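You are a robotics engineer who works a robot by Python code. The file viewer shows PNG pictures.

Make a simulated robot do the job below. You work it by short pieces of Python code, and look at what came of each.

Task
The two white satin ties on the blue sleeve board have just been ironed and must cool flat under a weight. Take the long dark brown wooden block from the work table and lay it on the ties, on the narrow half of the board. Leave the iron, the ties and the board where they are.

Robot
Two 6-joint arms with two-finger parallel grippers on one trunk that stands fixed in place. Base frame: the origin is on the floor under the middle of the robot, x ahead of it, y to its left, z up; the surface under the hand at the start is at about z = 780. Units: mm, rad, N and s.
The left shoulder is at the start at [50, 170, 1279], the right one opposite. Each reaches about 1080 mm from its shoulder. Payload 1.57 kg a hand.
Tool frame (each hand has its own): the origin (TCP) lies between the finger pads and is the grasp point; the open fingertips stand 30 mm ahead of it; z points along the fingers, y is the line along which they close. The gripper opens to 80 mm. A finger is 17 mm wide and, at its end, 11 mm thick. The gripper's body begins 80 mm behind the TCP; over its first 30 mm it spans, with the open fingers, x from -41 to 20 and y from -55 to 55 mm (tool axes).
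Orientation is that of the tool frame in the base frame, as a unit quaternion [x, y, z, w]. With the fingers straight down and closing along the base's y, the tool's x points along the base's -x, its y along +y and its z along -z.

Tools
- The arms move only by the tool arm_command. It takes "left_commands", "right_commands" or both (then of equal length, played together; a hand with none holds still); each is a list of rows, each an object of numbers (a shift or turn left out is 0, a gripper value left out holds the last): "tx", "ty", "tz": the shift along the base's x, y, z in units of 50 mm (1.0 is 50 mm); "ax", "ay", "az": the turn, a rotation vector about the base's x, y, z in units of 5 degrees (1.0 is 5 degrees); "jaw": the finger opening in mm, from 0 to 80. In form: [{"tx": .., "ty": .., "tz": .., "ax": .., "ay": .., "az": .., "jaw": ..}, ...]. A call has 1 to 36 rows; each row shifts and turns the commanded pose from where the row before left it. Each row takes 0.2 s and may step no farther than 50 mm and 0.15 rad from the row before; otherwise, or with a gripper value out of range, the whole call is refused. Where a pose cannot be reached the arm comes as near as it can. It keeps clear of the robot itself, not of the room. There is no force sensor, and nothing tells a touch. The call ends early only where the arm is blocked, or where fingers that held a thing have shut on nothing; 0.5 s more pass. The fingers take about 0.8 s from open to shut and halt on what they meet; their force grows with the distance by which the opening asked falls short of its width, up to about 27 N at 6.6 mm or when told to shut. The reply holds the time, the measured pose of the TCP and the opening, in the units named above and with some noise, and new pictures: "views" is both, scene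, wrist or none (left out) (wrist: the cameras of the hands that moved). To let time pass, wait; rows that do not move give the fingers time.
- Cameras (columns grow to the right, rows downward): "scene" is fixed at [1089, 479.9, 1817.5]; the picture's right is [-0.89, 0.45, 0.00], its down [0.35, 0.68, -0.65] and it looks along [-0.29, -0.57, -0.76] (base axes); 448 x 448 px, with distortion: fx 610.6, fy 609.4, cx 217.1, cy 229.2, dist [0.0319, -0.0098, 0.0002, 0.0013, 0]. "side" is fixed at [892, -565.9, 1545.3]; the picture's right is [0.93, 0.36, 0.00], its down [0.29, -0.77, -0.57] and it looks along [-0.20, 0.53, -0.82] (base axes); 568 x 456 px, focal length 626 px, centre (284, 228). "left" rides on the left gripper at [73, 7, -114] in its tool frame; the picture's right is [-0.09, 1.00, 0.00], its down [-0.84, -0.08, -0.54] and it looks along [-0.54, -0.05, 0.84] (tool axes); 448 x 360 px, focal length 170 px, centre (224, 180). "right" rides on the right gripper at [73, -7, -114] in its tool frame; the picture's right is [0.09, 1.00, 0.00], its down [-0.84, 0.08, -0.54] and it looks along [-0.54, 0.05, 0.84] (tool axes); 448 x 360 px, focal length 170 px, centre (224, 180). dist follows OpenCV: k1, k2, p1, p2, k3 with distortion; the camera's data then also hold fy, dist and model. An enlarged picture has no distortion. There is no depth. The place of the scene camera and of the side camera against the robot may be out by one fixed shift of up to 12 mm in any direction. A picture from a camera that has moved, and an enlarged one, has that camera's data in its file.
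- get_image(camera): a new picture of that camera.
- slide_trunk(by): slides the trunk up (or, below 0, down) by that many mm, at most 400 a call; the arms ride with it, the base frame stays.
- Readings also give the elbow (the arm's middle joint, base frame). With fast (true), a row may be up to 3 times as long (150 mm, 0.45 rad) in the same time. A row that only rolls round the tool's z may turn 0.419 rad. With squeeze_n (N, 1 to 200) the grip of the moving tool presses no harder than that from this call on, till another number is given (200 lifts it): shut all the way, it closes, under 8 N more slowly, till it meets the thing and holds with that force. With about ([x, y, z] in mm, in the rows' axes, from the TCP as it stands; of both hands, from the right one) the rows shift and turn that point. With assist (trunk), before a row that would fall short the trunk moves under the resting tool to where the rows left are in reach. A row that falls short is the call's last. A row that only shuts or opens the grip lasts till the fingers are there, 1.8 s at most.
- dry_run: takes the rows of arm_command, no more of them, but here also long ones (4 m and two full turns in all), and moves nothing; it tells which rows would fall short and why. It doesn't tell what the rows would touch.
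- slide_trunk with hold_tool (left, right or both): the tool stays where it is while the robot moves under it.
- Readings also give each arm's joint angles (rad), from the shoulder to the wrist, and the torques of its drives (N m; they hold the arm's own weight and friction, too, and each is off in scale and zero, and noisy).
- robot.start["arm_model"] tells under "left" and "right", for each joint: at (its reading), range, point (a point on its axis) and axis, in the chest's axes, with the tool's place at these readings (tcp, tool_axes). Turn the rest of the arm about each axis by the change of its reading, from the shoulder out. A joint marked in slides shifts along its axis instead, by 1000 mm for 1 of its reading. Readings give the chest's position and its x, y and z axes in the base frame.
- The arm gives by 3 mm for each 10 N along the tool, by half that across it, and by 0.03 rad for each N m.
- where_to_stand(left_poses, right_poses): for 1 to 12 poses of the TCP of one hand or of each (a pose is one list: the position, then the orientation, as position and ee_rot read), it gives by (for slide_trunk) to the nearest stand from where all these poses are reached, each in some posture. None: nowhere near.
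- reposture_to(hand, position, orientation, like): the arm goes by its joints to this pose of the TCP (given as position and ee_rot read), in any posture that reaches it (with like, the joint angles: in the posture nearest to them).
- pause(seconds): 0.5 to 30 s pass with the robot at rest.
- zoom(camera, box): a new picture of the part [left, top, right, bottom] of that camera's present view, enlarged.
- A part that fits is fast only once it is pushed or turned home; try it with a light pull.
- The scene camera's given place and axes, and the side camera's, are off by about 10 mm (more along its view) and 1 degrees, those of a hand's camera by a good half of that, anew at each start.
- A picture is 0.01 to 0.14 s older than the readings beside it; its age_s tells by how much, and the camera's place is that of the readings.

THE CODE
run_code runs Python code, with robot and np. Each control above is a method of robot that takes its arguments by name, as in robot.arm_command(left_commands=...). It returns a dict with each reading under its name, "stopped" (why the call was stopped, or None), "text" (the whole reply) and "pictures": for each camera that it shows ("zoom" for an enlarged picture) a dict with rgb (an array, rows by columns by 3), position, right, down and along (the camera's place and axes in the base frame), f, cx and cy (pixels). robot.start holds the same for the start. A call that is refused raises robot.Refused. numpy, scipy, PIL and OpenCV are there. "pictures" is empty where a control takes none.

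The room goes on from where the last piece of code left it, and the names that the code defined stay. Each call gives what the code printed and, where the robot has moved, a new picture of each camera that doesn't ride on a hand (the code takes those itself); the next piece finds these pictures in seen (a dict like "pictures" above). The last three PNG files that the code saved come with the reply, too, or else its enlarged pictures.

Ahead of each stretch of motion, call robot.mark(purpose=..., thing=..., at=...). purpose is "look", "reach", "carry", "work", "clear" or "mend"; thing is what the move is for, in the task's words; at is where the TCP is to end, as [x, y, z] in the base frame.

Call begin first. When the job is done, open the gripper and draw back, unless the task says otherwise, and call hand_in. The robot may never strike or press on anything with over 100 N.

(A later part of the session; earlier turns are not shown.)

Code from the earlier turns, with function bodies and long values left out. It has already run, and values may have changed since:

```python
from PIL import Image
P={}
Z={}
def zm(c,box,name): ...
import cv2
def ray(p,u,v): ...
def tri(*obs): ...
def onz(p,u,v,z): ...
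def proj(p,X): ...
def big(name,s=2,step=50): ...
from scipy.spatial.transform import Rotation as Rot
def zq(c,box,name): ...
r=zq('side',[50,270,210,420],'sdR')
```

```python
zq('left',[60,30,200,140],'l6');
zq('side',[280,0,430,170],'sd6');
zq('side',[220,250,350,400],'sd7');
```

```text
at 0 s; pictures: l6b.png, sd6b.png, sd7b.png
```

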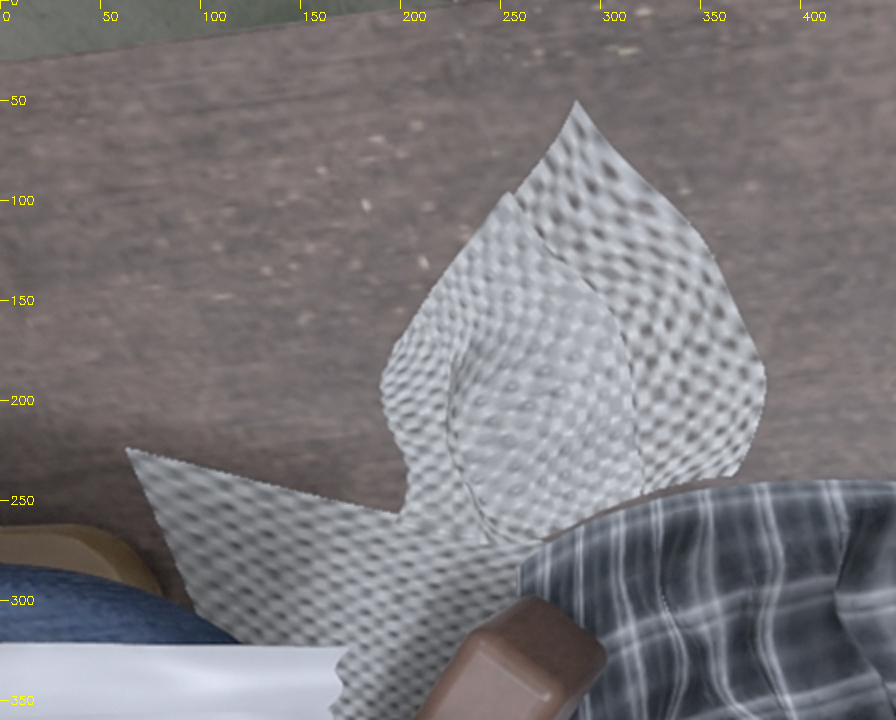

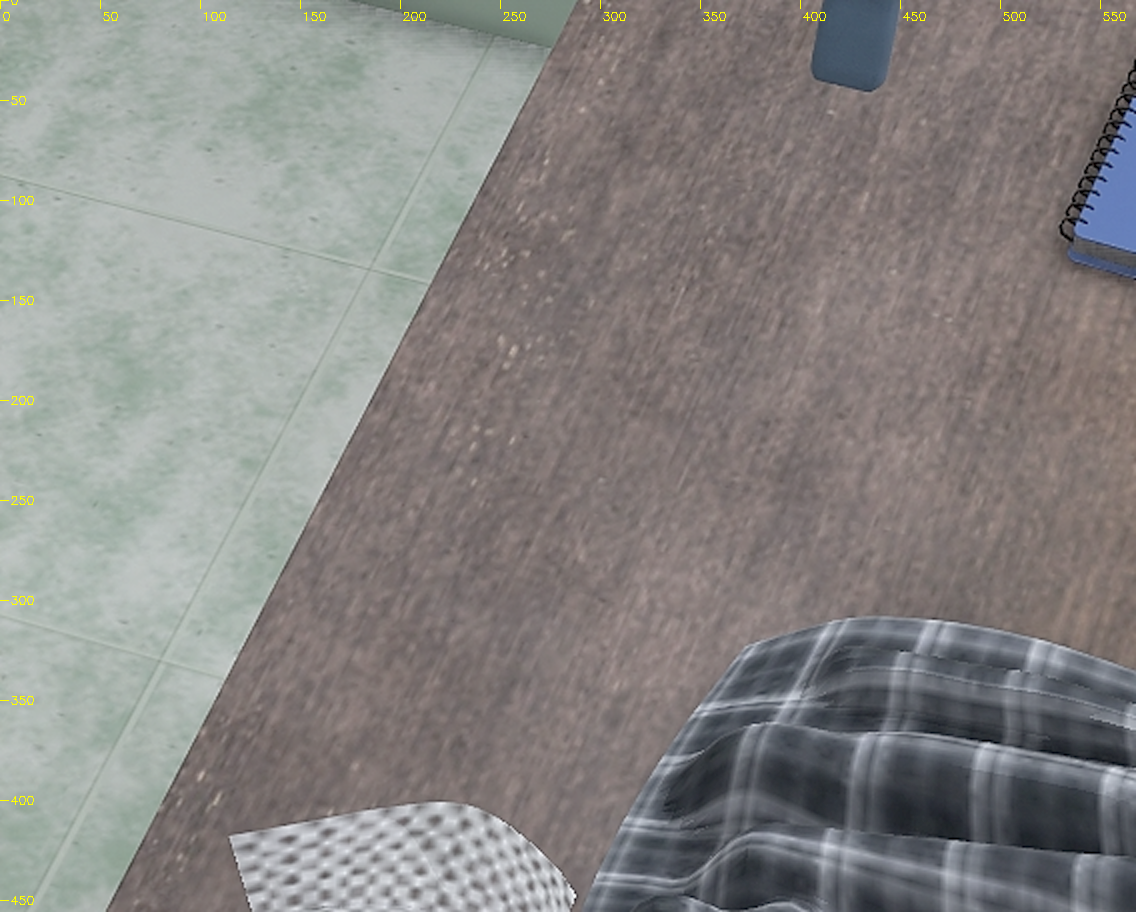

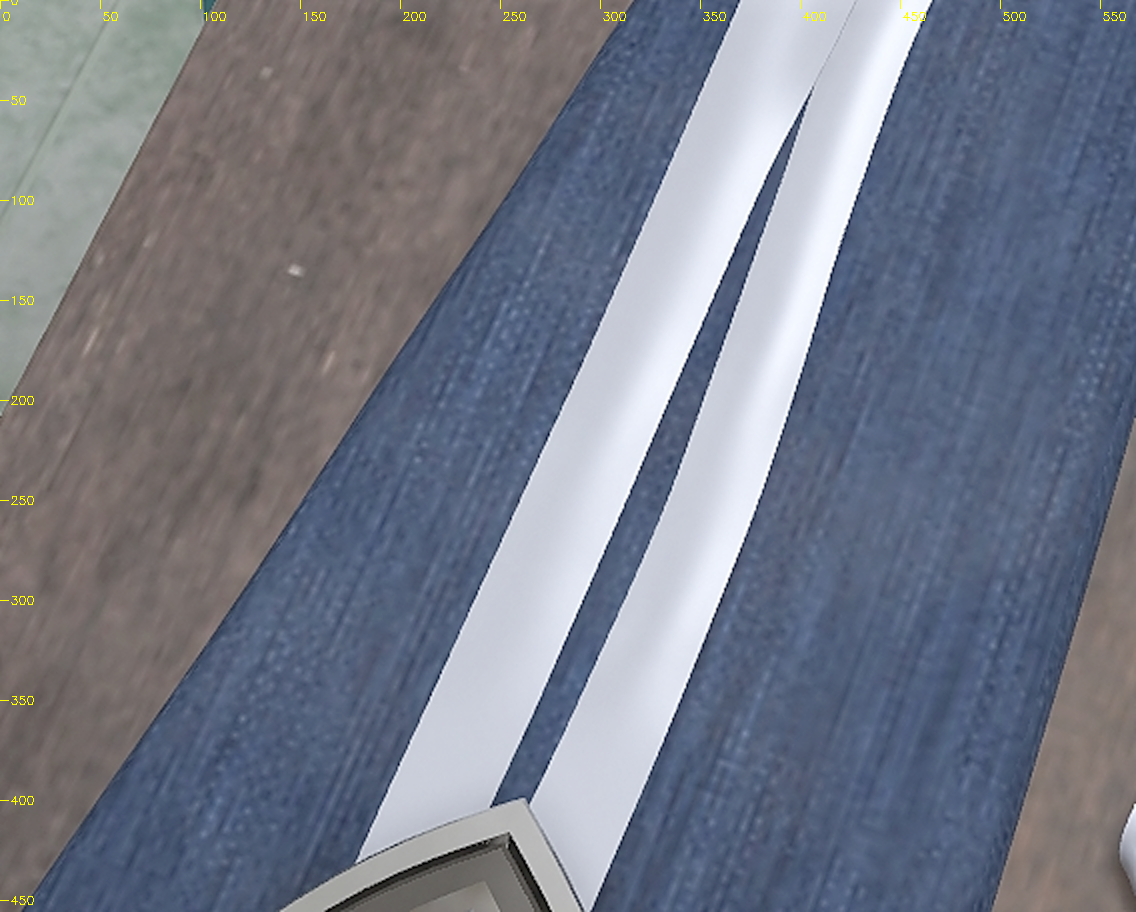

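```python
from scipy.optimize import least_squares
def camof(n): 
    return 'scene' if n.startswith('sc') else 'side' if n.startswith('sd') else 'left' if n[0]=='l' else 'right'
F={
'tieA':[('sc3',419.5,169.5),('sd3',132,7),('l3',183,59),('r6',282,251)],
'tieB':[('sc3',368,169),('sd3',179,26.5),('l3',184.5,122),('r6',253,289)],
'meshtip':[('scL',166.5,160),('sd6',114.5,418),('l6',288,50),('r6',397,38.5)],
'meshc':[('sc3',402.5,83),('l6',63,224),('r6',87.5,114)],
'rb1':[('sc4',246,211.5),('sd4',277,280),('l4',256.5,177),('r5',339,249)],
'rb2':[('sc4',262.5,246),('sd4',289.5,225)],
'rb3':[('sc4',329,178),('sd4',157.5,238),('l4',226,125)],
'rb4':[('sc4',309,126.5),('sd4',124.5,323.5),('l4',165,124.5)],
'rb5':[('sc4',222,147.5),('sd4',243,388.5),('l4',193.5,182),('r5',287,246)],
'rb6':[('sc4',190.5,268.5),('sd4',383.5,269),('l4',316,223),('r5',346,284)],
'rb7':[('sc4',33,319),('l4',348,294),('r5',321,336)],
'rb8':[('sc4',42,358),('r5',344,338.5)],
'rb9':[('sc4',379.5,320.5),('l4',366,120)],
'rb10':[('sc4',394,337.5),('l4',383,114.5)],
'rb11':[('sc4',142,363),('sd4',506,204)],
'rb12':[('sc4',430.5,218),('sd4',95,100)],
'speck':[('sc4',174.5,103.5),('l4',149,197.5),('r5',239.5,249)],
'irontip':[('sc2',195,185),('sd7',262.5,399.5),('r5',285,147)],
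}
def tp(h,v):
    return np.array(robot.start[h+'_position'])+Rot.from_quat(robot.start[h+'_ee_rot']).apply(v)
G=[('scR',142,224,tp('right',[-8.5,-40,30])),('scR',184,212,tp('right',[8.5,-40,30])),('scR',242,354,tp('right',[-8.5,40,30])),
('scL',62,163,tp('left',[-8.5,-40,30])),('scL',206,380,tp('left',[-8.5,40,30])),
('sdR',283.5,387,tp('right',[-8.5,-40,30])),('sdR',419,133,tp('right',[-8.5,40,30])),
('sd6',422,42,tp('left',[0,-50,28])),
('l5',95,138,tp('left',[8.5,-40,30])),('l5',104,180,tp('left',[-8.5,-40,30])),('l5',330,115,tp('left',[8.5,40,30])),('l5',328,158,tp('left',[-8.5,40,30])),
('r5',79,73,tp('right',[8.5,-40,30])),('r5',81.5,117,tp('right',[-8.5,-40,30])),('r5',334,98,tp('right',[8.5,40,30])),('r5',323.5,141,tp('right',[-8.5,40,30]))]
cams=['scene','side','left','right']
def corr(p,c):
    # c: shift and rotvec in the camera's own axes
    B=np.array([p['right'],p['down'],p['along']]).T
    q=dict(p); q['position']=np.array(p['position'])+B@c[:3]
    B2=B@Rot.from_rotvec(c[3:6]).as_matrix()
    q['right'],q['down'],q['along']=B2.T
    return q
names=list(F)
x0=np.concatenate([np.zeros(24)]+[tri(*[(Z[n],u,v) for n,u,v in F[k]])[0] for k in names])
def res(x):
    C={c:x[6*i:6*i+6] for i,c in enumerate(cams)};out=[]
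    for j,k in enumerate(names):
        X=x[24+3*j:27+3*j]
        for n,u,v in F[k]: out+=list((proj(corr(Z[n],C[camof(n)]),X)-[u,v])/1.0)
    for n,u,v,X in G: out+=list((proj(corr(Z[n],C[camof(n)]),X)-[u,v])/3.0)
    for c in cams:
        s=(12,0.015) if c in('scene','side') else (4,0.008)
        out+=list(C[c][:3]/s[0])+list(C[c][3:]/s[1])
    return np.array(out)
S=least_squares(res,x0,x_scale='jac')
CC={c:S.x[6*i:6*i+6] for i,c in enumerate(cams)}
np.set_printoptions(suppress=True,precision=3,linewidth=150)
print(S.cost,len(S.fun));print(CC)
cov=np.linalg.inv(S.jac.T@S.jac);sg=np.sqrt(np.diag(cov))
for j,k in enumerate(names):print(k,S.x[24+3*j:27+3*j].round(1),sg[24+3*j:27+3*j].round(1))
print(S.fun.round(1))
```

```text
68.5122955308851 164
{'scene': array([-15.809,  -3.926,  14.739,   0.008,   0.004,   0.002]), 'side': array([-9.139, 12.958,  7.041,  0.001,  0.009, -0.007]), 'left': array([ 0.313,  3.73 , -6.231, -0.005, -0.009,  0.004]), 'right': array([-0.167, -4.541,  2.174,  0.002,  0.007, -0.01 ])}
tieA [792.4 -31.1 871. ] [0.8 0.6 1. ]
tieB [819.1 -39.6 877.8] [0.8 0.6 1. ]
meshtip [669.6  44.4 784.8] [1.2 0.8 1.5]
meshc [ 742.9 -136.2  781.7] [1.2 0.8 1.3]
rb1 [ 991.6 -235.5  781.7] [1.3 0.9 1.7]
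rb2 [ 992.  -205.2  781.7] [1.3 0.9 1.8]
rb3 [ 934.  -234.5  781.1] [1.3 0.9 1.6]
rb4 [ 929.8 -281.8  781.3] [1.3 0.9 1.6]
rb5 [ 988.7 -292.1  782.2] [1.3 0.9 1.7]
rb6 [1040.1 -210.5  781.5] [1.4 0.9 1.8]
rb7 [1140.2 -221.7  780.3] [1.6 1.2 2.3]
rb8 [1143.2 -191.2  781.2] [1.6 1.3 2.4]
rb9 [ 944.5 -121.3  778.1] [1.4 1.3 2.1]
rb10 [ 941.1 -106.   777.6] [1.4 1.3 2.1]
rb11 [1089.  -157.2  785.1] [1.4 1.  2. ]
rb12 [ 884.9 -174.5  781.6] [1.3 0.9 1.6]
speck [1003.8 -343.8  779.5] [1.4 1.2 2. ]
irontip [ 798.3 -346.   889.5] [0.8 0.6 1.1]
[ 0.4 -0.1 -0.7  0.7  0.3  0.6  0.4  0.3  0.6  1.2 -0.   0.2 -0.9  0.8  0.1 -0.4  0.2 -0.4  0.2 -0.2  0.4 -0.3 -0.5  0.2  0.8 -0.3  0.2  1.  -0.2
 -0.4  0.3 -0.4 -2.   0.4  2.1  2.5 -0.4  1.2 -0.6  0.1 -0.4 -0.2 -1.4  1.6  0.9 -0.6 -2.4 -2.5 -1.4 -0.2  0.1 -0.5 -0.2 -1.4 -0.8 -0.6 -0.1 -0.1
  0.3  0.4  0.9 -1.3 -1.2  0.6  1.8  0.2 -3.2 -3.2  3.4 -1.6  0.9 -0.2  1.   1.4 -1.4 -0.3  0.6  0.4 -1.   1.  -0.1 -0.4  0.4 -0.1 -0.1 -0.2  0.3
 -0.1 -0.   0.  -0.  -0.  -0.1  0.  -0.1 -0.   1.4 -0.5  1.2  1.  -1.5  0.5  0.5 -0.1 -0.1  0.6  0.9  0.4  0.5  0.3  0.6 -0.2 -0.4 -0.  -0.   0.7
 -1.1 -1.4  0.4 -1.3 -0.2  0.9  0.6 -1.  -0.2 -0.8  0.4 -0.4  0.4 -0.3  0.4  0.5  0.2 -0.3 -0.   0.9 -0.6 -0.6 -1.1 -0.  -1.3 -0.3  1.2  0.5  0.3
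  0.2 -0.8  1.1  0.6  0.1  0.6 -0.5  0.1  0.9 -1.6 -0.6 -1.2  0.6 -0.  -1.1  0.5  0.2  0.8 -1.2]
at 0 s; pictures: none, as the robot has not moved
```

```python
def ZC(n): return corr(Z[n],CC[camof(n)])
from scipy.spatial import ConvexHull
sph=np.random.RandomState(0).randn(300,3);sph/=np.linalg.norm(sph,axis=1)[:,None]
def boxpts(b):
    cx,cy,cz,yaw,pit,rol,L,W,H,r=b
    R=Rot.from_euler('ZYX',[yaw,pit,rol])
    c=np.array([[i*(L/2-r),j*(W/2-r),k*(H/2-r)] for i in(-1,1) for j in(-1,1) for k in(-1,1)])
    return R.apply((c[:,None]+r*sph[None]).reshape(-1,3))+[cx,cy,cz]
sil={'sc3':np.array([[118,226],[200,252],[380,312],[600,388],[800,456],[835,485],[833,550],[815,603],[790,642],[700,614],[500,545],[290,471],[110,411],[79,388],[63,312],[85,264]])/2,
'sd3':np.array([[395,47],[370,51],[430,92],[535,268],[700,552],[790,712],[802,748],[780,795],[755,835],[700,857],[660,866],[620,830],[548,690],[445,500]])/2,
'l3':np.array([[595,55],[550,79],[512,104],[420,245],[320,402],[230,545],[201,595],[245,630],[295,650],[345,606],[465,452],[575,298],[686,135],[650,88]])/2}
def sres(b,sil=sil):
    X=boxpts(b);out=[]
    for n,pts in sil.items():
        uv=proj(ZC(n),X);E=ConvexHull(uv).equations
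        out+=list((pts@E[:,:2].T+E[:,2]).max(1))
    return np.array(out+[(b[9]-6)/2])
b0=[880,-85,808,np.radians(-49),0,0,225,35,45,6]
B=least_squares(sres,b0,x_scale=[1,1,1,.01,.01,.01,1,1,1,1]);blk=B.x
print(blk,np.degrees(blk[3:6]),B.fun.round(1))
def top(p,z,xr=(720,1020),yr=(-380,60),s=2):
    xs=np.arange(xr[0],xr[1],1/s);ys=np.arange(yr[0],yr[1],1/s)
    Y,X=np.meshgrid(ys,xs)
    uv=proj(p,np.stack([X.ravel(),Y.ravel(),np.full(X.size,z)],1)).reshape(*X.shape,2).astype(np.float32)-0.5
    im=cv2.remap(p['rgb'],uv[...,0],uv[...,1],cv2.INTER_CUBIC)
    for x in range(xr[0],xr[1],20):
        for y in range(yr[0],yr[1],20): cv2.circle(im,(int((y-yr[0])*s),int((x-xr[0])*s)),1,(255,0,0),-1)
        cv2.putText(im,str(x),(0,int((x-xr[0])*s)+4),0,.35,(255,255,0))
    for y in range(yr[0],yr[1],40): cv2.putText(im,str(y),(int((y-yr[0])*s)-14,12),0,.35,(255,255,0))
    return im
Image.fromarray(np.vstack([top(ZC(n),877,xr=(720,920)) for n in ['sc2','sd2']]+[top(corr(P['left'],CC['left']),877,xr=(720,920))])).save('top.png')
print('V',tri((ZC('sc2'),266,298),(ZC('sd2'),323,161),(ZC('r1'),249,147)))
```

```text
[884.836 -88.326 808.54   -0.85    0.012  -0.002 223.981  35.093  51.291   6.868] [-48.722   0.694  -0.109] [ 0.2 -0.3  0.  -0.9 -1.2 -0.9 -0.6 -0.2  0.5 -0.2  0.2 -0.1  1.3  0.5 -0.2  0.   0.1  0.1 -0.1  1.4  2.   1.   0.4  0.9  0.7  0.9 -1.  -0.2 -1.4
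 -0.8  0.5 -0.3  0.   1.1  1.5  1.3  0.9 -1.7 -2.8 -2.6 -1.1 -1.2 -1.6  1.8  0.4]
V (array([ 796.3, -182.7,  881.6]), [0.1, 1.5, 1.5])
at 0 s; pictures: top.png
```

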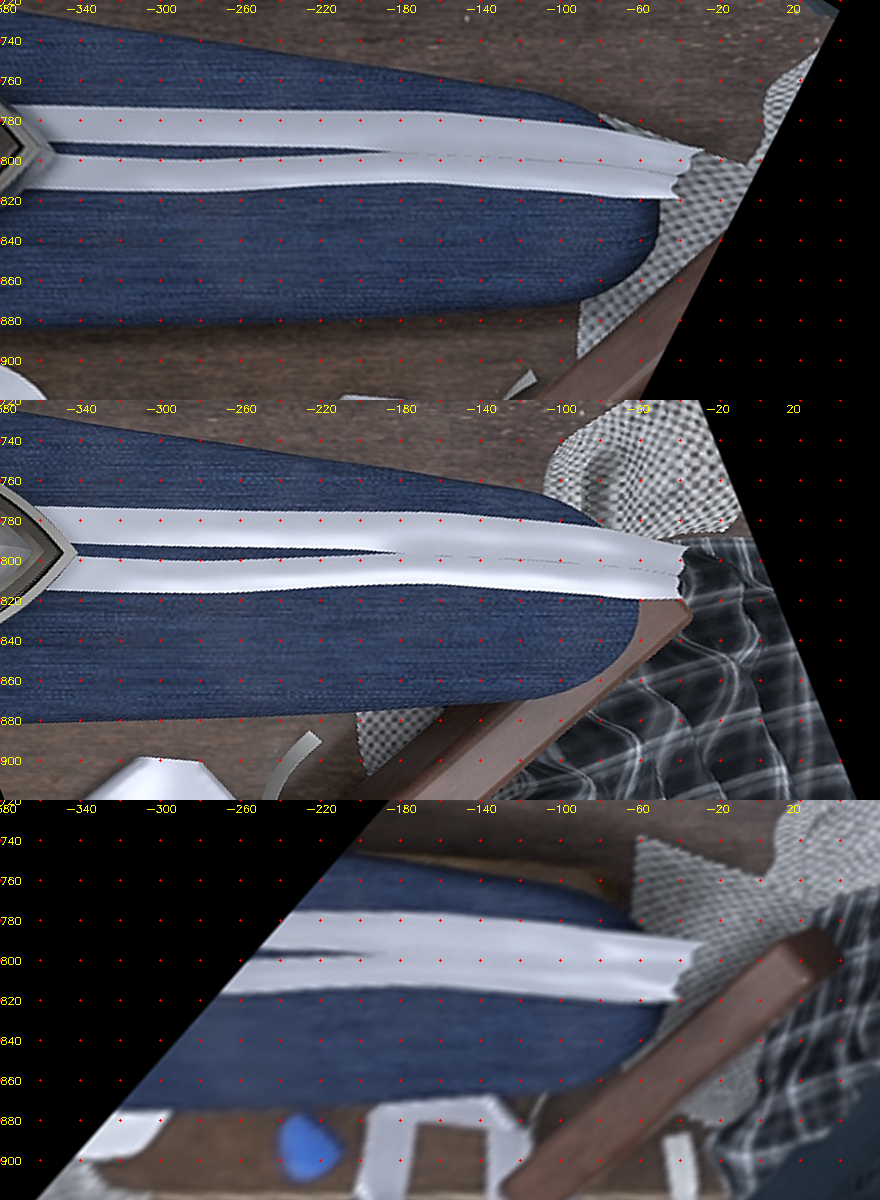

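```python
print('table edge',onz(corr(P['left'],CC['left']),0,46,781),onz(corr(P['left'],CC['left']),200,19,781),onz(corr(P['left'],CC['left']),340,2,781),onz(corr(P['side'],CC['side']),356,0,781),onz(corr(P['side'],CC['side']),122,455,781))
print('iron red end',tri((ZC('sc2'),155,62),(ZC('r5'),142,255)))
for kw in [dict(right_commands=[dict(tx=4,ty=6,az=-9.7),dict(tz=-4.8)]),
           dict(right_commands=[dict(tx=4,ty=6,az=-9.7),dict(tz=-4.8)],left_commands=[dict(tx=-5.5),dict(tz=-4.8)])]:
    try: print(robot.dry_run(**kw)['text'])
    except Exception as e: print('E',e)
q=(Rot.from_euler('z',blk[3])*Rot.from_quat([0,1,0,0])).as_quat()
print(robot.where_to_stand(right_poses=[[900,-107,815,*q.tolist()]])['text'])
```

```text
table edge [ 643.6 -233.5  781. ] [644.5 140.1 781. ] [647.4 373.7 781. ] [643.2 470.  781. ] [ 647.1 -455.7  781. ]
iron red end (array([ 799.5, -430.6,  995.5]), [1.0, 1.0])
right hand would fall short: row 2 (row 2: joint 3 at its end (1 is at the shoulder); short by 241.0 mm and 0.0 rad; no clear posture reaches the last pose from here; with assist the robot looks for a place from which the rows are in reach)
left hand would fall short: row 2 (row 2: the arm can't take that pose from this posture; short by 241.0 mm and 0.0 rad; no clear posture reaches the last pose from here; with assist the robot looks for a place from which the rows are in reach)
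right hand would fall short: row 2 (row 2: joint 3 at its end (1 is at the shoulder); short by 241.0 mm and 0.0 rad; no clear posture reaches the last pose from here; with assist the robot looks for a place from which the rows are in reach)
by: None
at 0 s; pictures: scene, side
```

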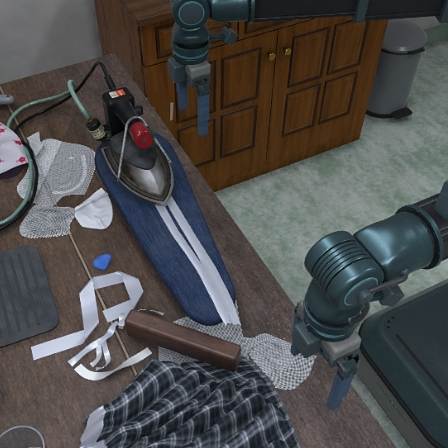

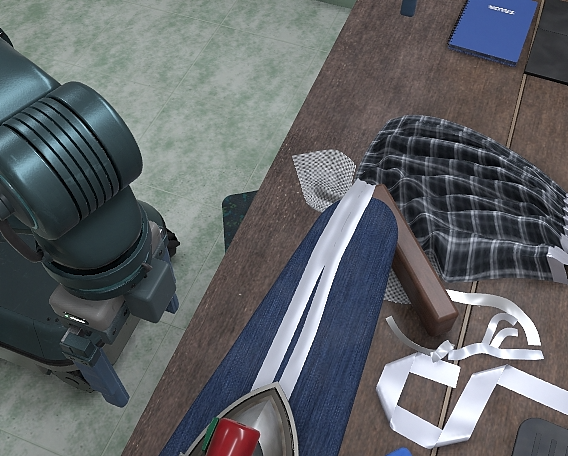

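```python
def dr(**kw):
    try: print(kw,'\n  ->',robot.dry_run(**kw)['text'])
    except Exception as e: print('E',e)
for tz in [-0.05,-0.1,-0.3,-0.6,-1,-1.5,0.5]:
    dr(right_commands=[dict(tx=4,ty=6,az=-9.7),dict(tz=tz)])
dr(left_commands=[dict(tx=-5)])
for z in [1057,1007,957,900,857,837,817,815,807]:
    print(z,robot.where_to_stand(right_poses=[[900,-107,z,*q.tolist()]])['text'],robot.where_to_stand(right_poses=[[800,-200,z,*q.tolist()]])['text'])
```

```text
{'right_commands': [{'tx': 4, 'ty': 6, 'az': -9.7}, {'tz': -0.05}]} 
  -> every row is in reach
{'right_commands': [{'tx': 4, 'ty': 6, 'az': -9.7}, {'tz': -0.1}]} 
  -> right hand would fall short: row 2 (row 2: joint 3 at its end (1 is at the shoulder); short by 5.0 mm and 0.0 rad; no clear posture reaches the last pose from here; with assist the robot looks for a place from which the rows are in reach)
{'right_commands': [{'tx': 4, 'ty': 6, 'az': -9.7}, {'tz': -0.3}]} 
  -> right hand would fall short: row 2 (row 2: joint 3 at its end (1 is at the shoulder); short by 16.0 mm and 0.0 rad; no clear posture reaches the last pose from here; with assist the robot looks for a place from which the rows are in reach)
{'right_commands': [{'tx': 4, 'ty': 6, 'az': -9.7}, {'tz': -0.6}]} 
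  -> right hand would fall short: row 2 (row 2: joint 3 at its end (1 is at the shoulder); short by 31.0 mm and 0.0 rad; no clear posture reaches the last pose from here; with assist the robot looks for a place from which the rows are in reach)
{'right_commands': [{'tx': 4, 'ty': 6, 'az': -9.7}, {'tz': -1}]} 
  -> right hand would fall short: row 2 (row 2: joint 3 at its end (1 is at the shoulder); short by 51.0 mm and 0.0 rad; the last pose is in reach with the trunk moved by -50.0 mm; with assist the robot looks for a place from which the rows are in reach)
{'right_commands': [{'tx': 4, 'ty': 6, 'az': -9.7}, {'tz': -1.5}]} 
  -> right hand would fall short: row 2 (row 2: joint 3 at its end (1 is at the shoulder); short by 76.0 mm and 0.0 rad; no clear posture reaches the last pose from here; with assist the robot looks for a place from which the rows are in reach)
{'right_commands': [{'tx': 4, 'ty': 6, 'az': -9.7}, {'tz': 0.5}]} 
  -> right hand would fall short: row 2 (row 2: joint 3 at its end (1 is at the shoulder); short by 24.0 mm and 0.0 rad; no clear posture reaches the last pose from here; with assist the robot looks for a place from which the rows are in reach)
{'left_commands': [{'tx': -5}]} 
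  -> every row is in reach
1057 by: None by: None
1007 by: None by: None
957 by: None by: None
900 by: None by: None
857 by: None by: None
837 by: None by: None
817 by: None by: None
815 by: None by: None
807 by: None by: None
at 0 s; pictures: scene, side
```

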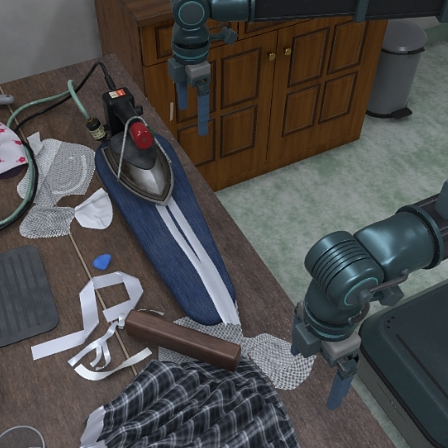

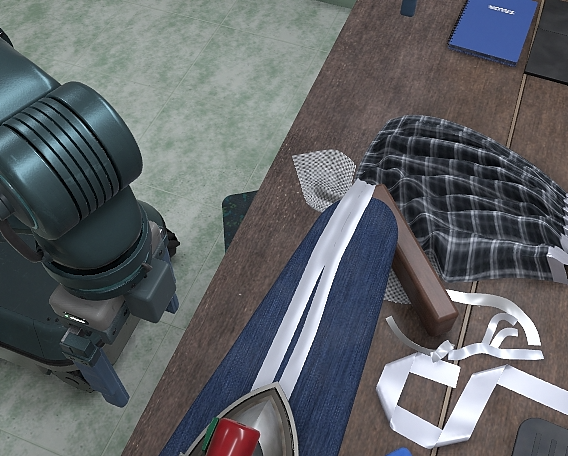

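```python
def rows(d,rv=(0,0,0),n=10,jaw=None):
    t=np.linspace(0,1,n+1);s=np.diff(3*t**2-2*t**3);out=[]
    for k in s:
        r=dict(zip(['tx','ty','tz'],map(float,np.array(d)*k/50)));r.update(zip(['ax','ay','az'],map(float,np.array(rv)*k/5)))
        if jaw is not None:r['jaw']=jaw
        out.append(r)
    return out
u=np.array([np.cos(blk[3]),np.sin(blk[3]),0]);nn=np.array([-u[1],u[0],0])
g=blk[:3]+42*u;g[2]=818;print(g)
d=g-np.array(robot.start['right_position']);d[2]=0
RR=rows(d,(0,0,np.degrees(blk[3])),12,jaw=50);LL=rows([-200,0,0],n=12)
t=robot.dry_run(right_commands=RR,left_commands=LL)['text'];print(t)
if 'short' not in t:
    robot.mark(purpose='reach',thing='long dark brown wooden block',at=g.round(1).tolist())
    r=robot.arm_command(right_commands=RR,left_commands=LL,views='wrist');print(r['text'])
    Z['r7']=r['pictures']['right'];big('r7')
```

```text
[ 912.544 -119.89   818.   ]
every row is in reach
time_s: 3.0
left_position: [593.4, 170.6, 1057.2]
left_ee_rot: [0.0, 1.0, 0.0, -0.002]
left_grip_width: 79.8
left_joint angles: [0.0, 0.0, 0.072, 0.072, -0.002, -1.571, 0.0]
left_joint torques: [0.47, -0.1, 0.22, 0.12, 0.02, -0.1, -0.01]
left_elbow: [491.5, 169.0, 1278.2]
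right_position: [913.3, -118.8, 1056.8]
right_ee_rot: [0.412, 0.911, 0.001, 0.0]
right_grip_width: 50.2
right_joint angles: [-0.059, 0.0, 0.225, 0.237, 0.002, -1.567, 0.908]
right_joint torques: [0.52, 0.07, -0.14, -0.31, 0.12, 0.08, -0.03]
right_elbow: [814.3, -122.4, 1276.7]
left joints allow a turn about the tool's z of: [2.967, -2.967]
right joints allow a turn about the tool's z of: [2.094, -3.84]
trunk travel left (down, up): [-784.0, 186.0]
chest position: [3.1, 0.2, 1278.3]
chest axes: [[1.0, 0.0001, -0.0017], [-0.0001, 1.0, -0.0001], [0.0017, 0.0001, 1.0]]
at 3 s; pictures: scene, side, r7b.png
```

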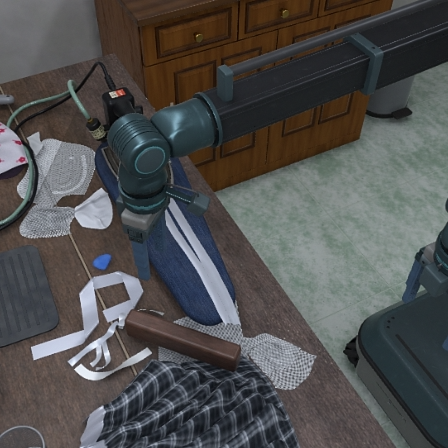

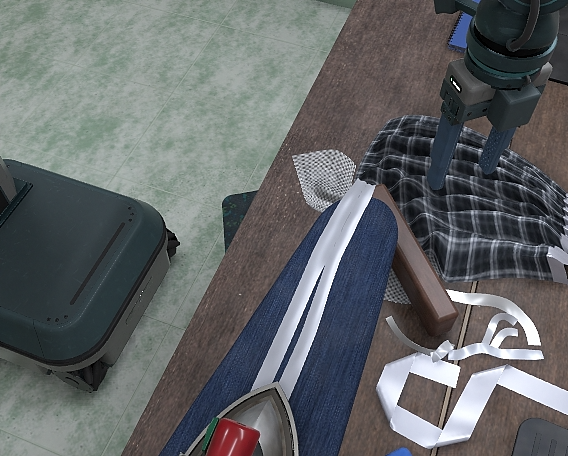

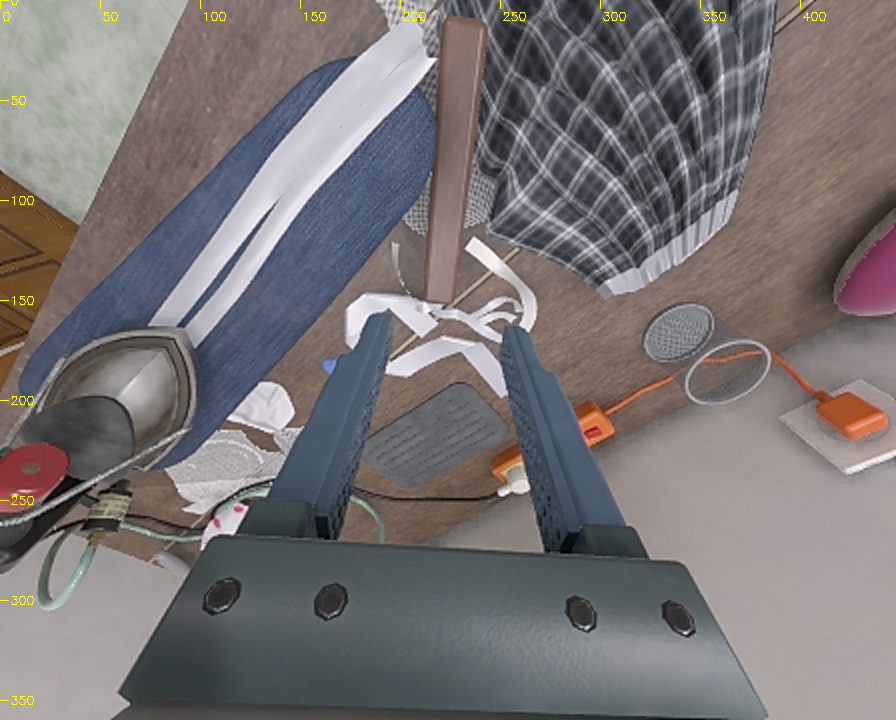

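```python
last=r
zq('right',[150,0,310,170],'r8')
def overlay(n,polys,s=2):
    im=np.array(Image.open(n+'b.png'));p=ZC(n)
    for X,col in polys:
        uv=proj(p,X);h=ConvexHull(uv)
        cv2.polylines(im,[(uv[h.vertices]*s).round().astype(np.int32)],True,col,1)
    Image.fromarray(im).save(n+'o.png')
def finger(c,sg,w,z,th=16):
    return np.array([[*(c+a*u+sg*b*nn)[:2],z] for a in(-11,11) for b in(w/2,w/2+th)])
c=np.array(last['right_position'])
overlay('r8',[(boxpts(blk),(0,255,0)),(finger(c,-1,50,872),(255,0,0)),(finger(c,-1,50,788,11),(255,255,0)),(finger(c,1,50,788,11),(255,255,0))])
for k in ['tieA','tieB','rb9','rb10','rb12']:
    j=names.index(k);print(k,proj(ZC('r8'),S.x[24+3*j:27+3*j]))
```

```text
tieA [179.018   5.686]
tieB [199.761  60.69 ]
rb9 [227.99  264.276]
rb10 [236.836 251.569]
rb12 [151.848 257.68 ]
at 3 s; pictures: r8b.png, r8o.png
```

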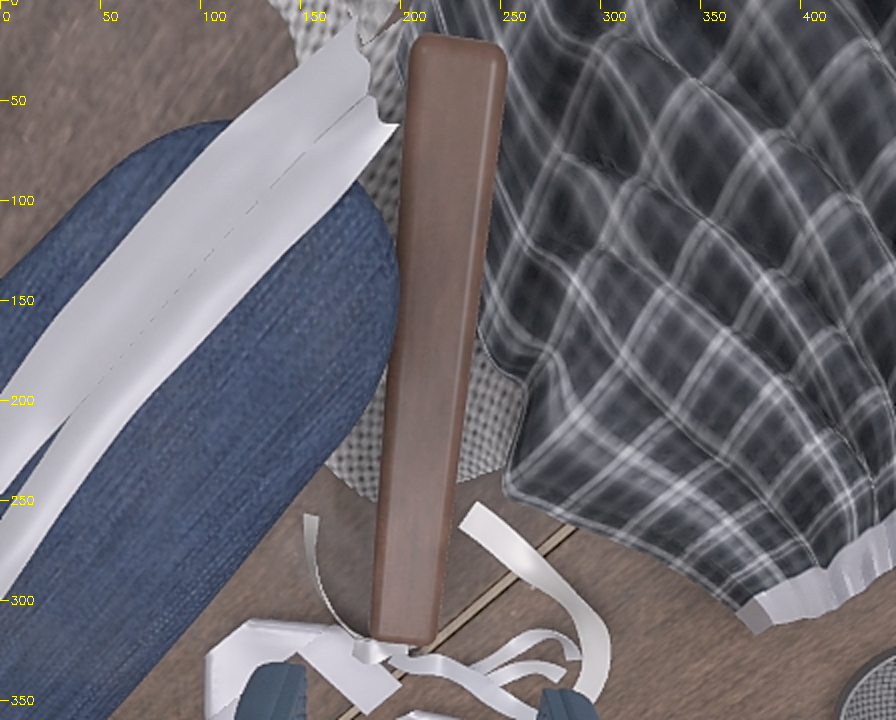

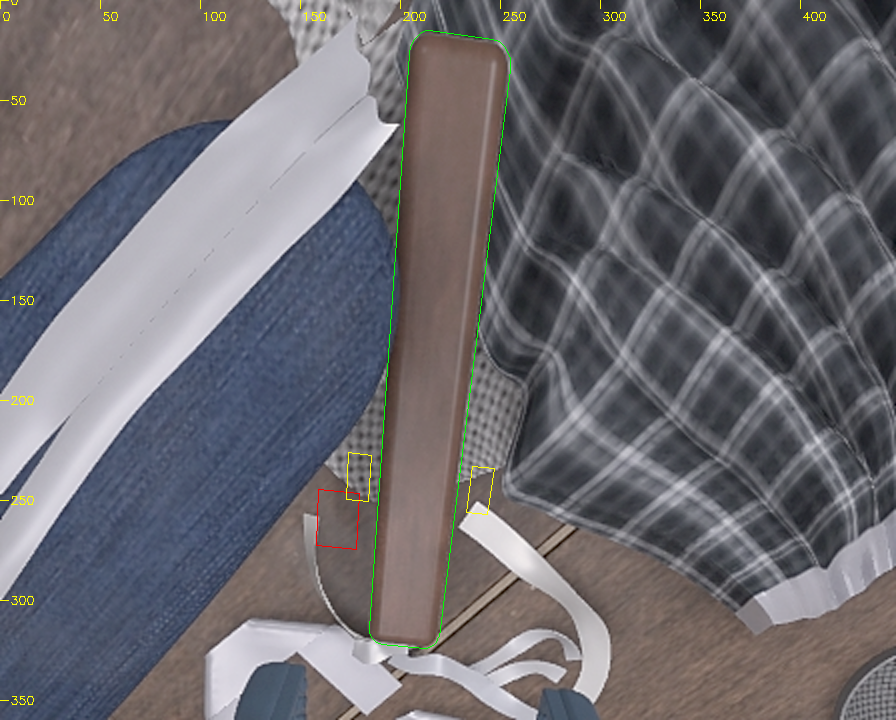

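```python
robot.mark(purpose='reach',thing='long dark brown wooden block',at=g.round(1).tolist())
last=robot.slide_trunk(by=-135);print(last['text'])
zq('right',[110,0,340,220],'r9')
c=np.array(last['right_position'])
overlay('r9',[(boxpts(blk),(0,255,0)),(finger(c,-1,50,872),(255,0,0)),(finger(c,-1,50,788,11),(255,255,0)),(finger(c,1,50,788,11),(255,255,0))])
print((c-blk[:3])@u,(c-blk[:3])@nn)
```

```text
time_s: 5.1
left_position: [593.6, 169.5, 922.4]
left_ee_rot: [0.0, 1.0, 0.0, -0.002]
left_grip_width: 79.8
left_joint angles: [0.0, 0.0, 0.072, 0.072, 0.0, -1.571, 0.0]
left_joint torques: [0.47, -0.12, 0.52, 0.15, 0.01, -0.01, -0.01]
left_elbow: [491.3, 170.3, 1142.8]
right_position: [914.2, -117.9, 921.7]
right_ee_rot: [0.412, 0.911, 0.001, 0.0]
right_grip_width: 50.2
right_joint angles: [-0.059, 0.0, 0.225, 0.237, 0.002, -1.567, 0.908]
right_joint torques: [0.01, 0.07, -0.03, -0.11, 0.03, 0.0, 0.01]
right_elbow: [813.6, -125.1, 1144.8]
trunk travel left (down, up): [-649.0, 321.0]
chest position: [2.1, -0.7, 1142.7]
chest axes: [[1.0, 0.0, -0.0015], [0.0, 1.0, -0.0001], [0.0015, 0.0001, 1.0]]
41.59718267244123 2.5573497338458067
at 5 s; pictures: scene, side, r9b.png, r9o.png
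```

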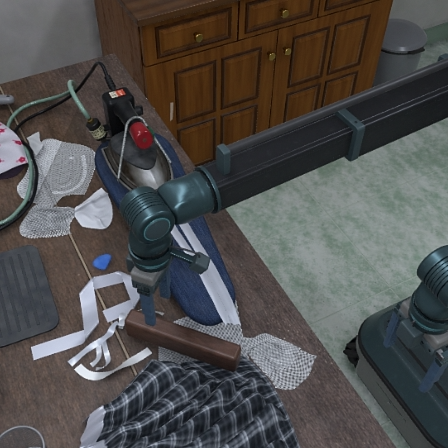

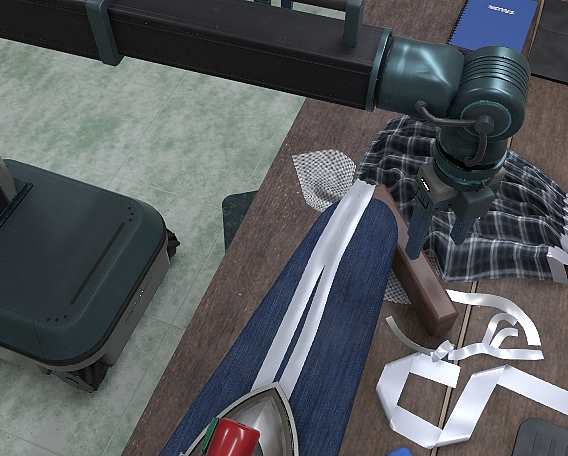

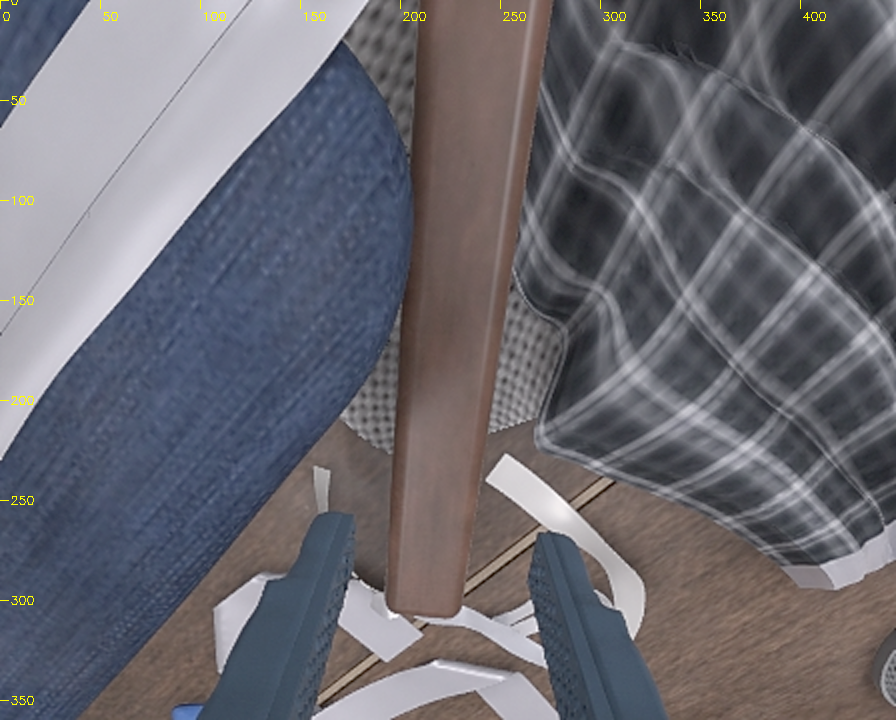

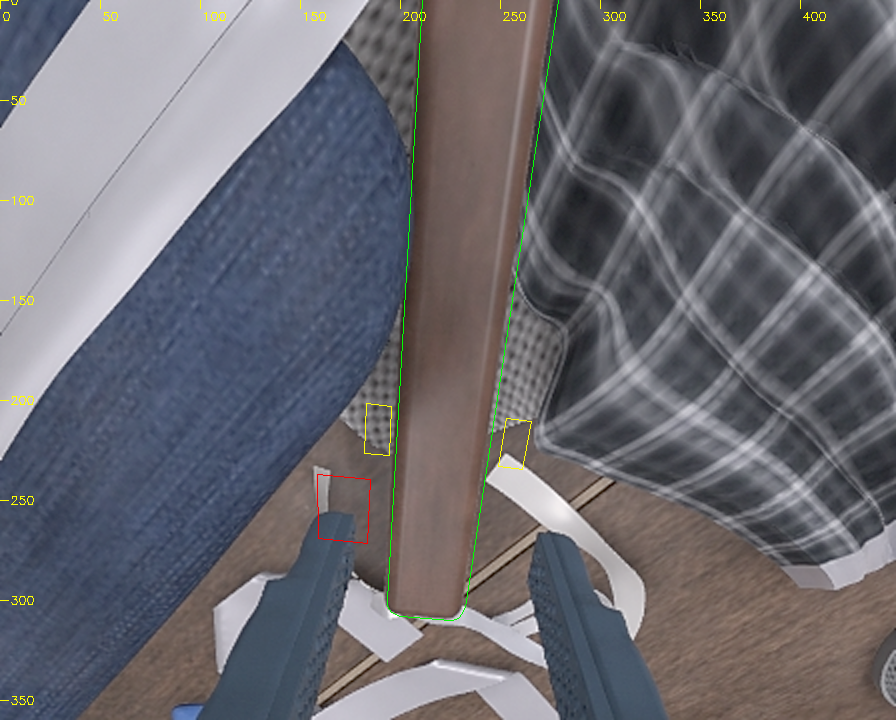

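```python
last=robot.slide_trunk(by=-103);print(last['text'])
Z['r10']=robot.get_image(camera='right')['pictures']['right'];big('r10')
zq('side',[330,170,520,350],'sd10');zq('scene',[100,250,260,410],'sc10');
```

```text
time_s: 6.8
left_position: [593.8, 169.4, 818.1]
left_ee_rot: [0.0, 1.0, 0.0, -0.002]
left_grip_width: 79.8
left_joint angles: [0.0, 0.0, 0.072, 0.072, 0.0, -1.571, 0.002]
left_joint torques: [0.62, -0.1, 0.24, 0.16, -0.02, -0.05, -0.05]
left_elbow: [490.3, 168.9, 1039.0]
right_position: [912.2, -119.8, 818.8]
right_ee_rot: [0.412, 0.911, 0.001, 0.0]
right_grip_width: 50.2
right_joint angles: [-0.059, 0.0, 0.225, 0.237, 0.002, -1.567, 0.908]
right_joint torques: [0.57, 0.07, 0.31, -0.1, 0.15, -0.02, -0.04]
right_elbow: [811.0, -125.4, 1037.2]
trunk travel left (down, up): [-546.0, 424.0]
chest position: [0.6, -0.7, 1041.1]
chest axes: [[1.0, 0.0, -0.0016], [0.0, 1.0, -0.0001], [0.0016, 0.0001, 1.0]]
at 7 s; pictures: scene, side, r10b.png, sd10b.png, sc10b.png
```

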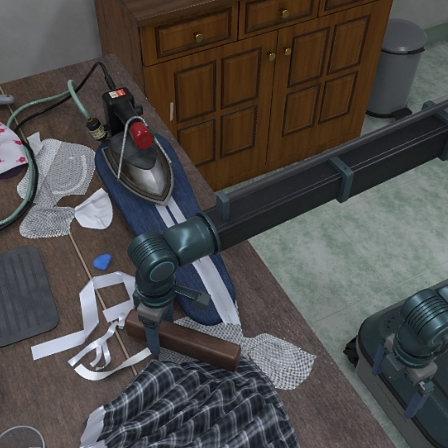

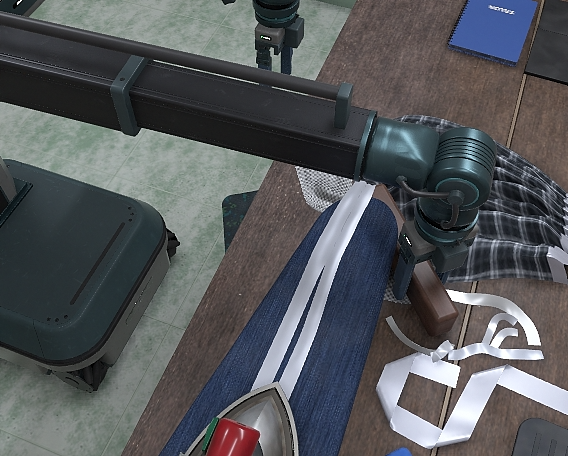

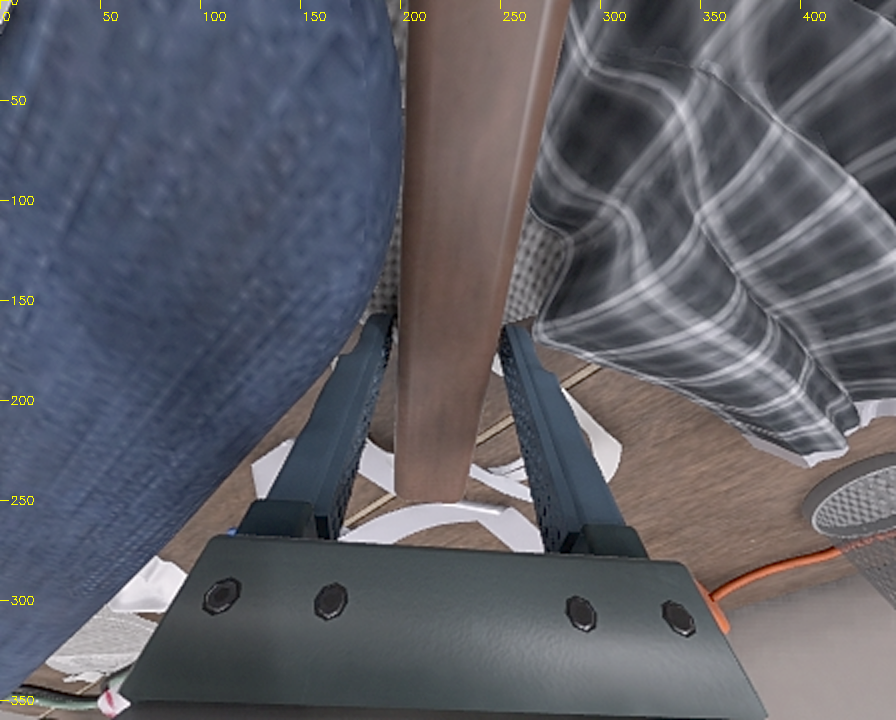

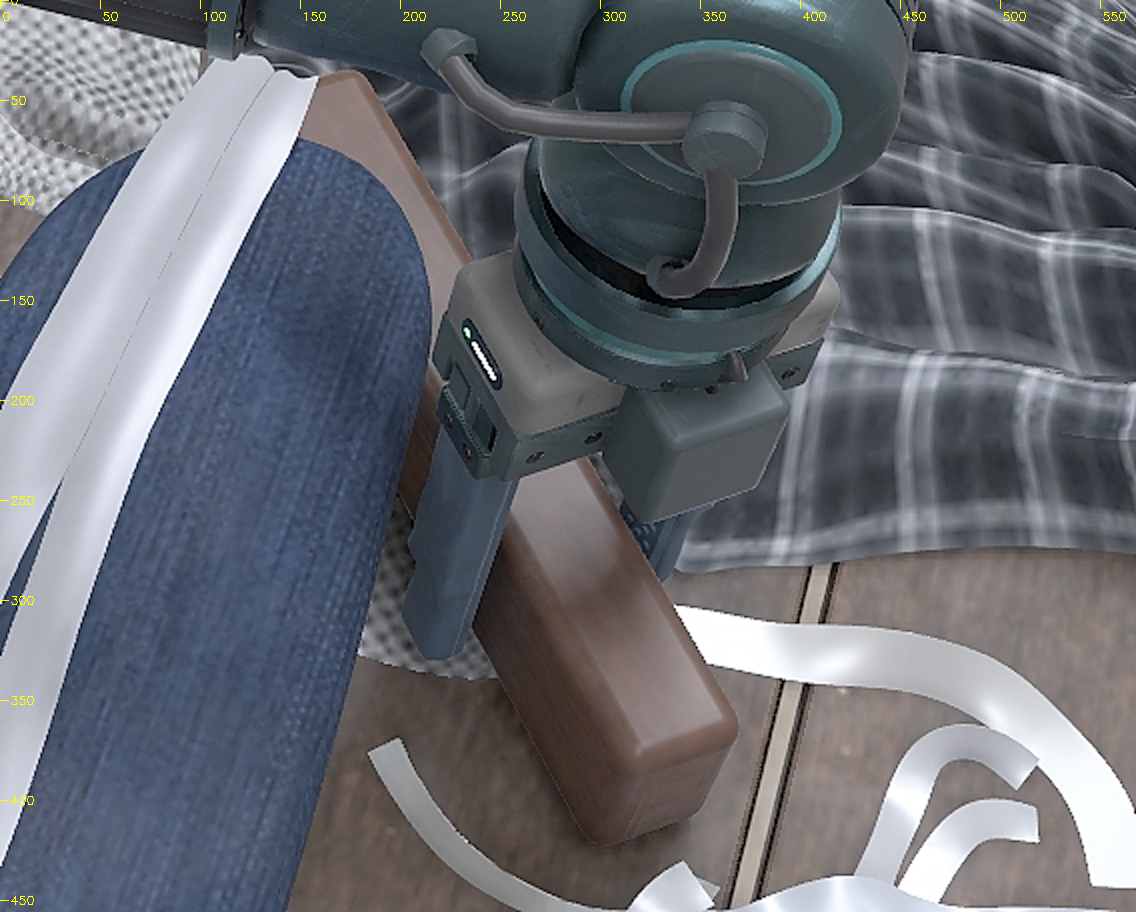

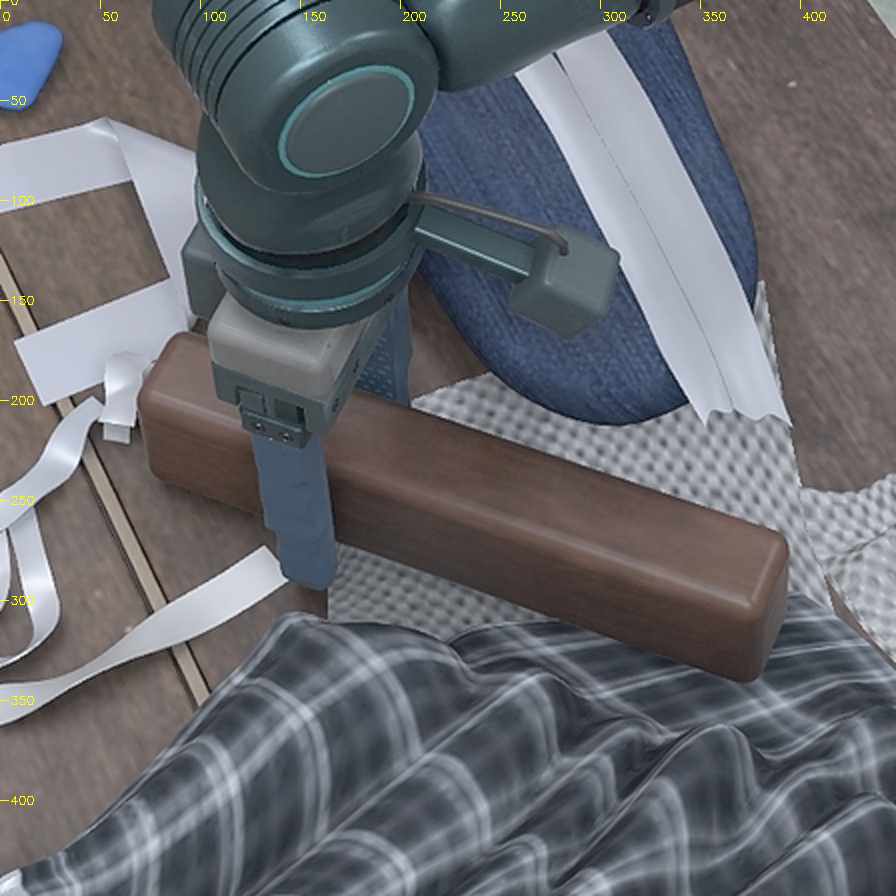

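```python
last=robot.arm_command(right_commands=[dict(jaw=0)]);print(last['right_position'],last['right_ee_rot'],last['right_grip_width'],last['stopped'],last['right_joint torques'])
grip=last
Z['r11']=robot.get_image(camera='right')['pictures']['right']
if 26<last['right_grip_width']<38:
    robot.mark(purpose='carry',thing='long dark brown wooden block',at=[795,-237,916])
    last=robot.slide_trunk(by=14);print(last['text'])
Z['r12']=robot.get_image(camera='right')['pictures']['right'];big('r12')
zq('side',[330,170,520,350],'sd12');zq('scene',[100,250,260,410],'sc12');
```

```text
[912.6, -119.5, 818.7] [0.411, 0.912, 0.001, -0.001] 35.0 None [0.01, 0.07, 0.82, 0.81, 0.11, 0.27, 0.03]
time_s: 8.8
left_position: [593.3, 170.0, 832.9]
left_ee_rot: [0.0, 1.0, 0.0, -0.002]
left_grip_width: 79.8
left_joint angles: [0.0, 0.0, 0.072, 0.072, 0.0, -1.571, 0.0]
left_joint torques: [0.48, -0.13, 0.18, 0.12, 0.02, -0.04, -0.02]
left_elbow: [491.7, 169.7, 1054.6]
right_position: [914.5, -118.8, 832.9]
right_ee_rot: [0.412, 0.911, -0.001, 0.002]
right_grip_width: 34.8
right_joint angles: [-0.061, 0.0, 0.225, 0.237, -0.005, -1.566, 0.909]
right_joint torques: [-0.2, 0.07, 0.15, 0.14, 0.14, -0.19, 0.01]
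right_elbow: [810.0, -124.8, 1055.2]
trunk travel left (down, up): [-560.0, 410.0]
chest position: [2.9, 0.1, 1053.6]
chest axes: [[1.0, 0.0, -0.0021], [0.0, 1.0, -0.0001], [0.0021, 0.0001, 1.0]]
at 9 s; pictures: scene, side, r12b.png, sd12b.png, sc12b.png
```

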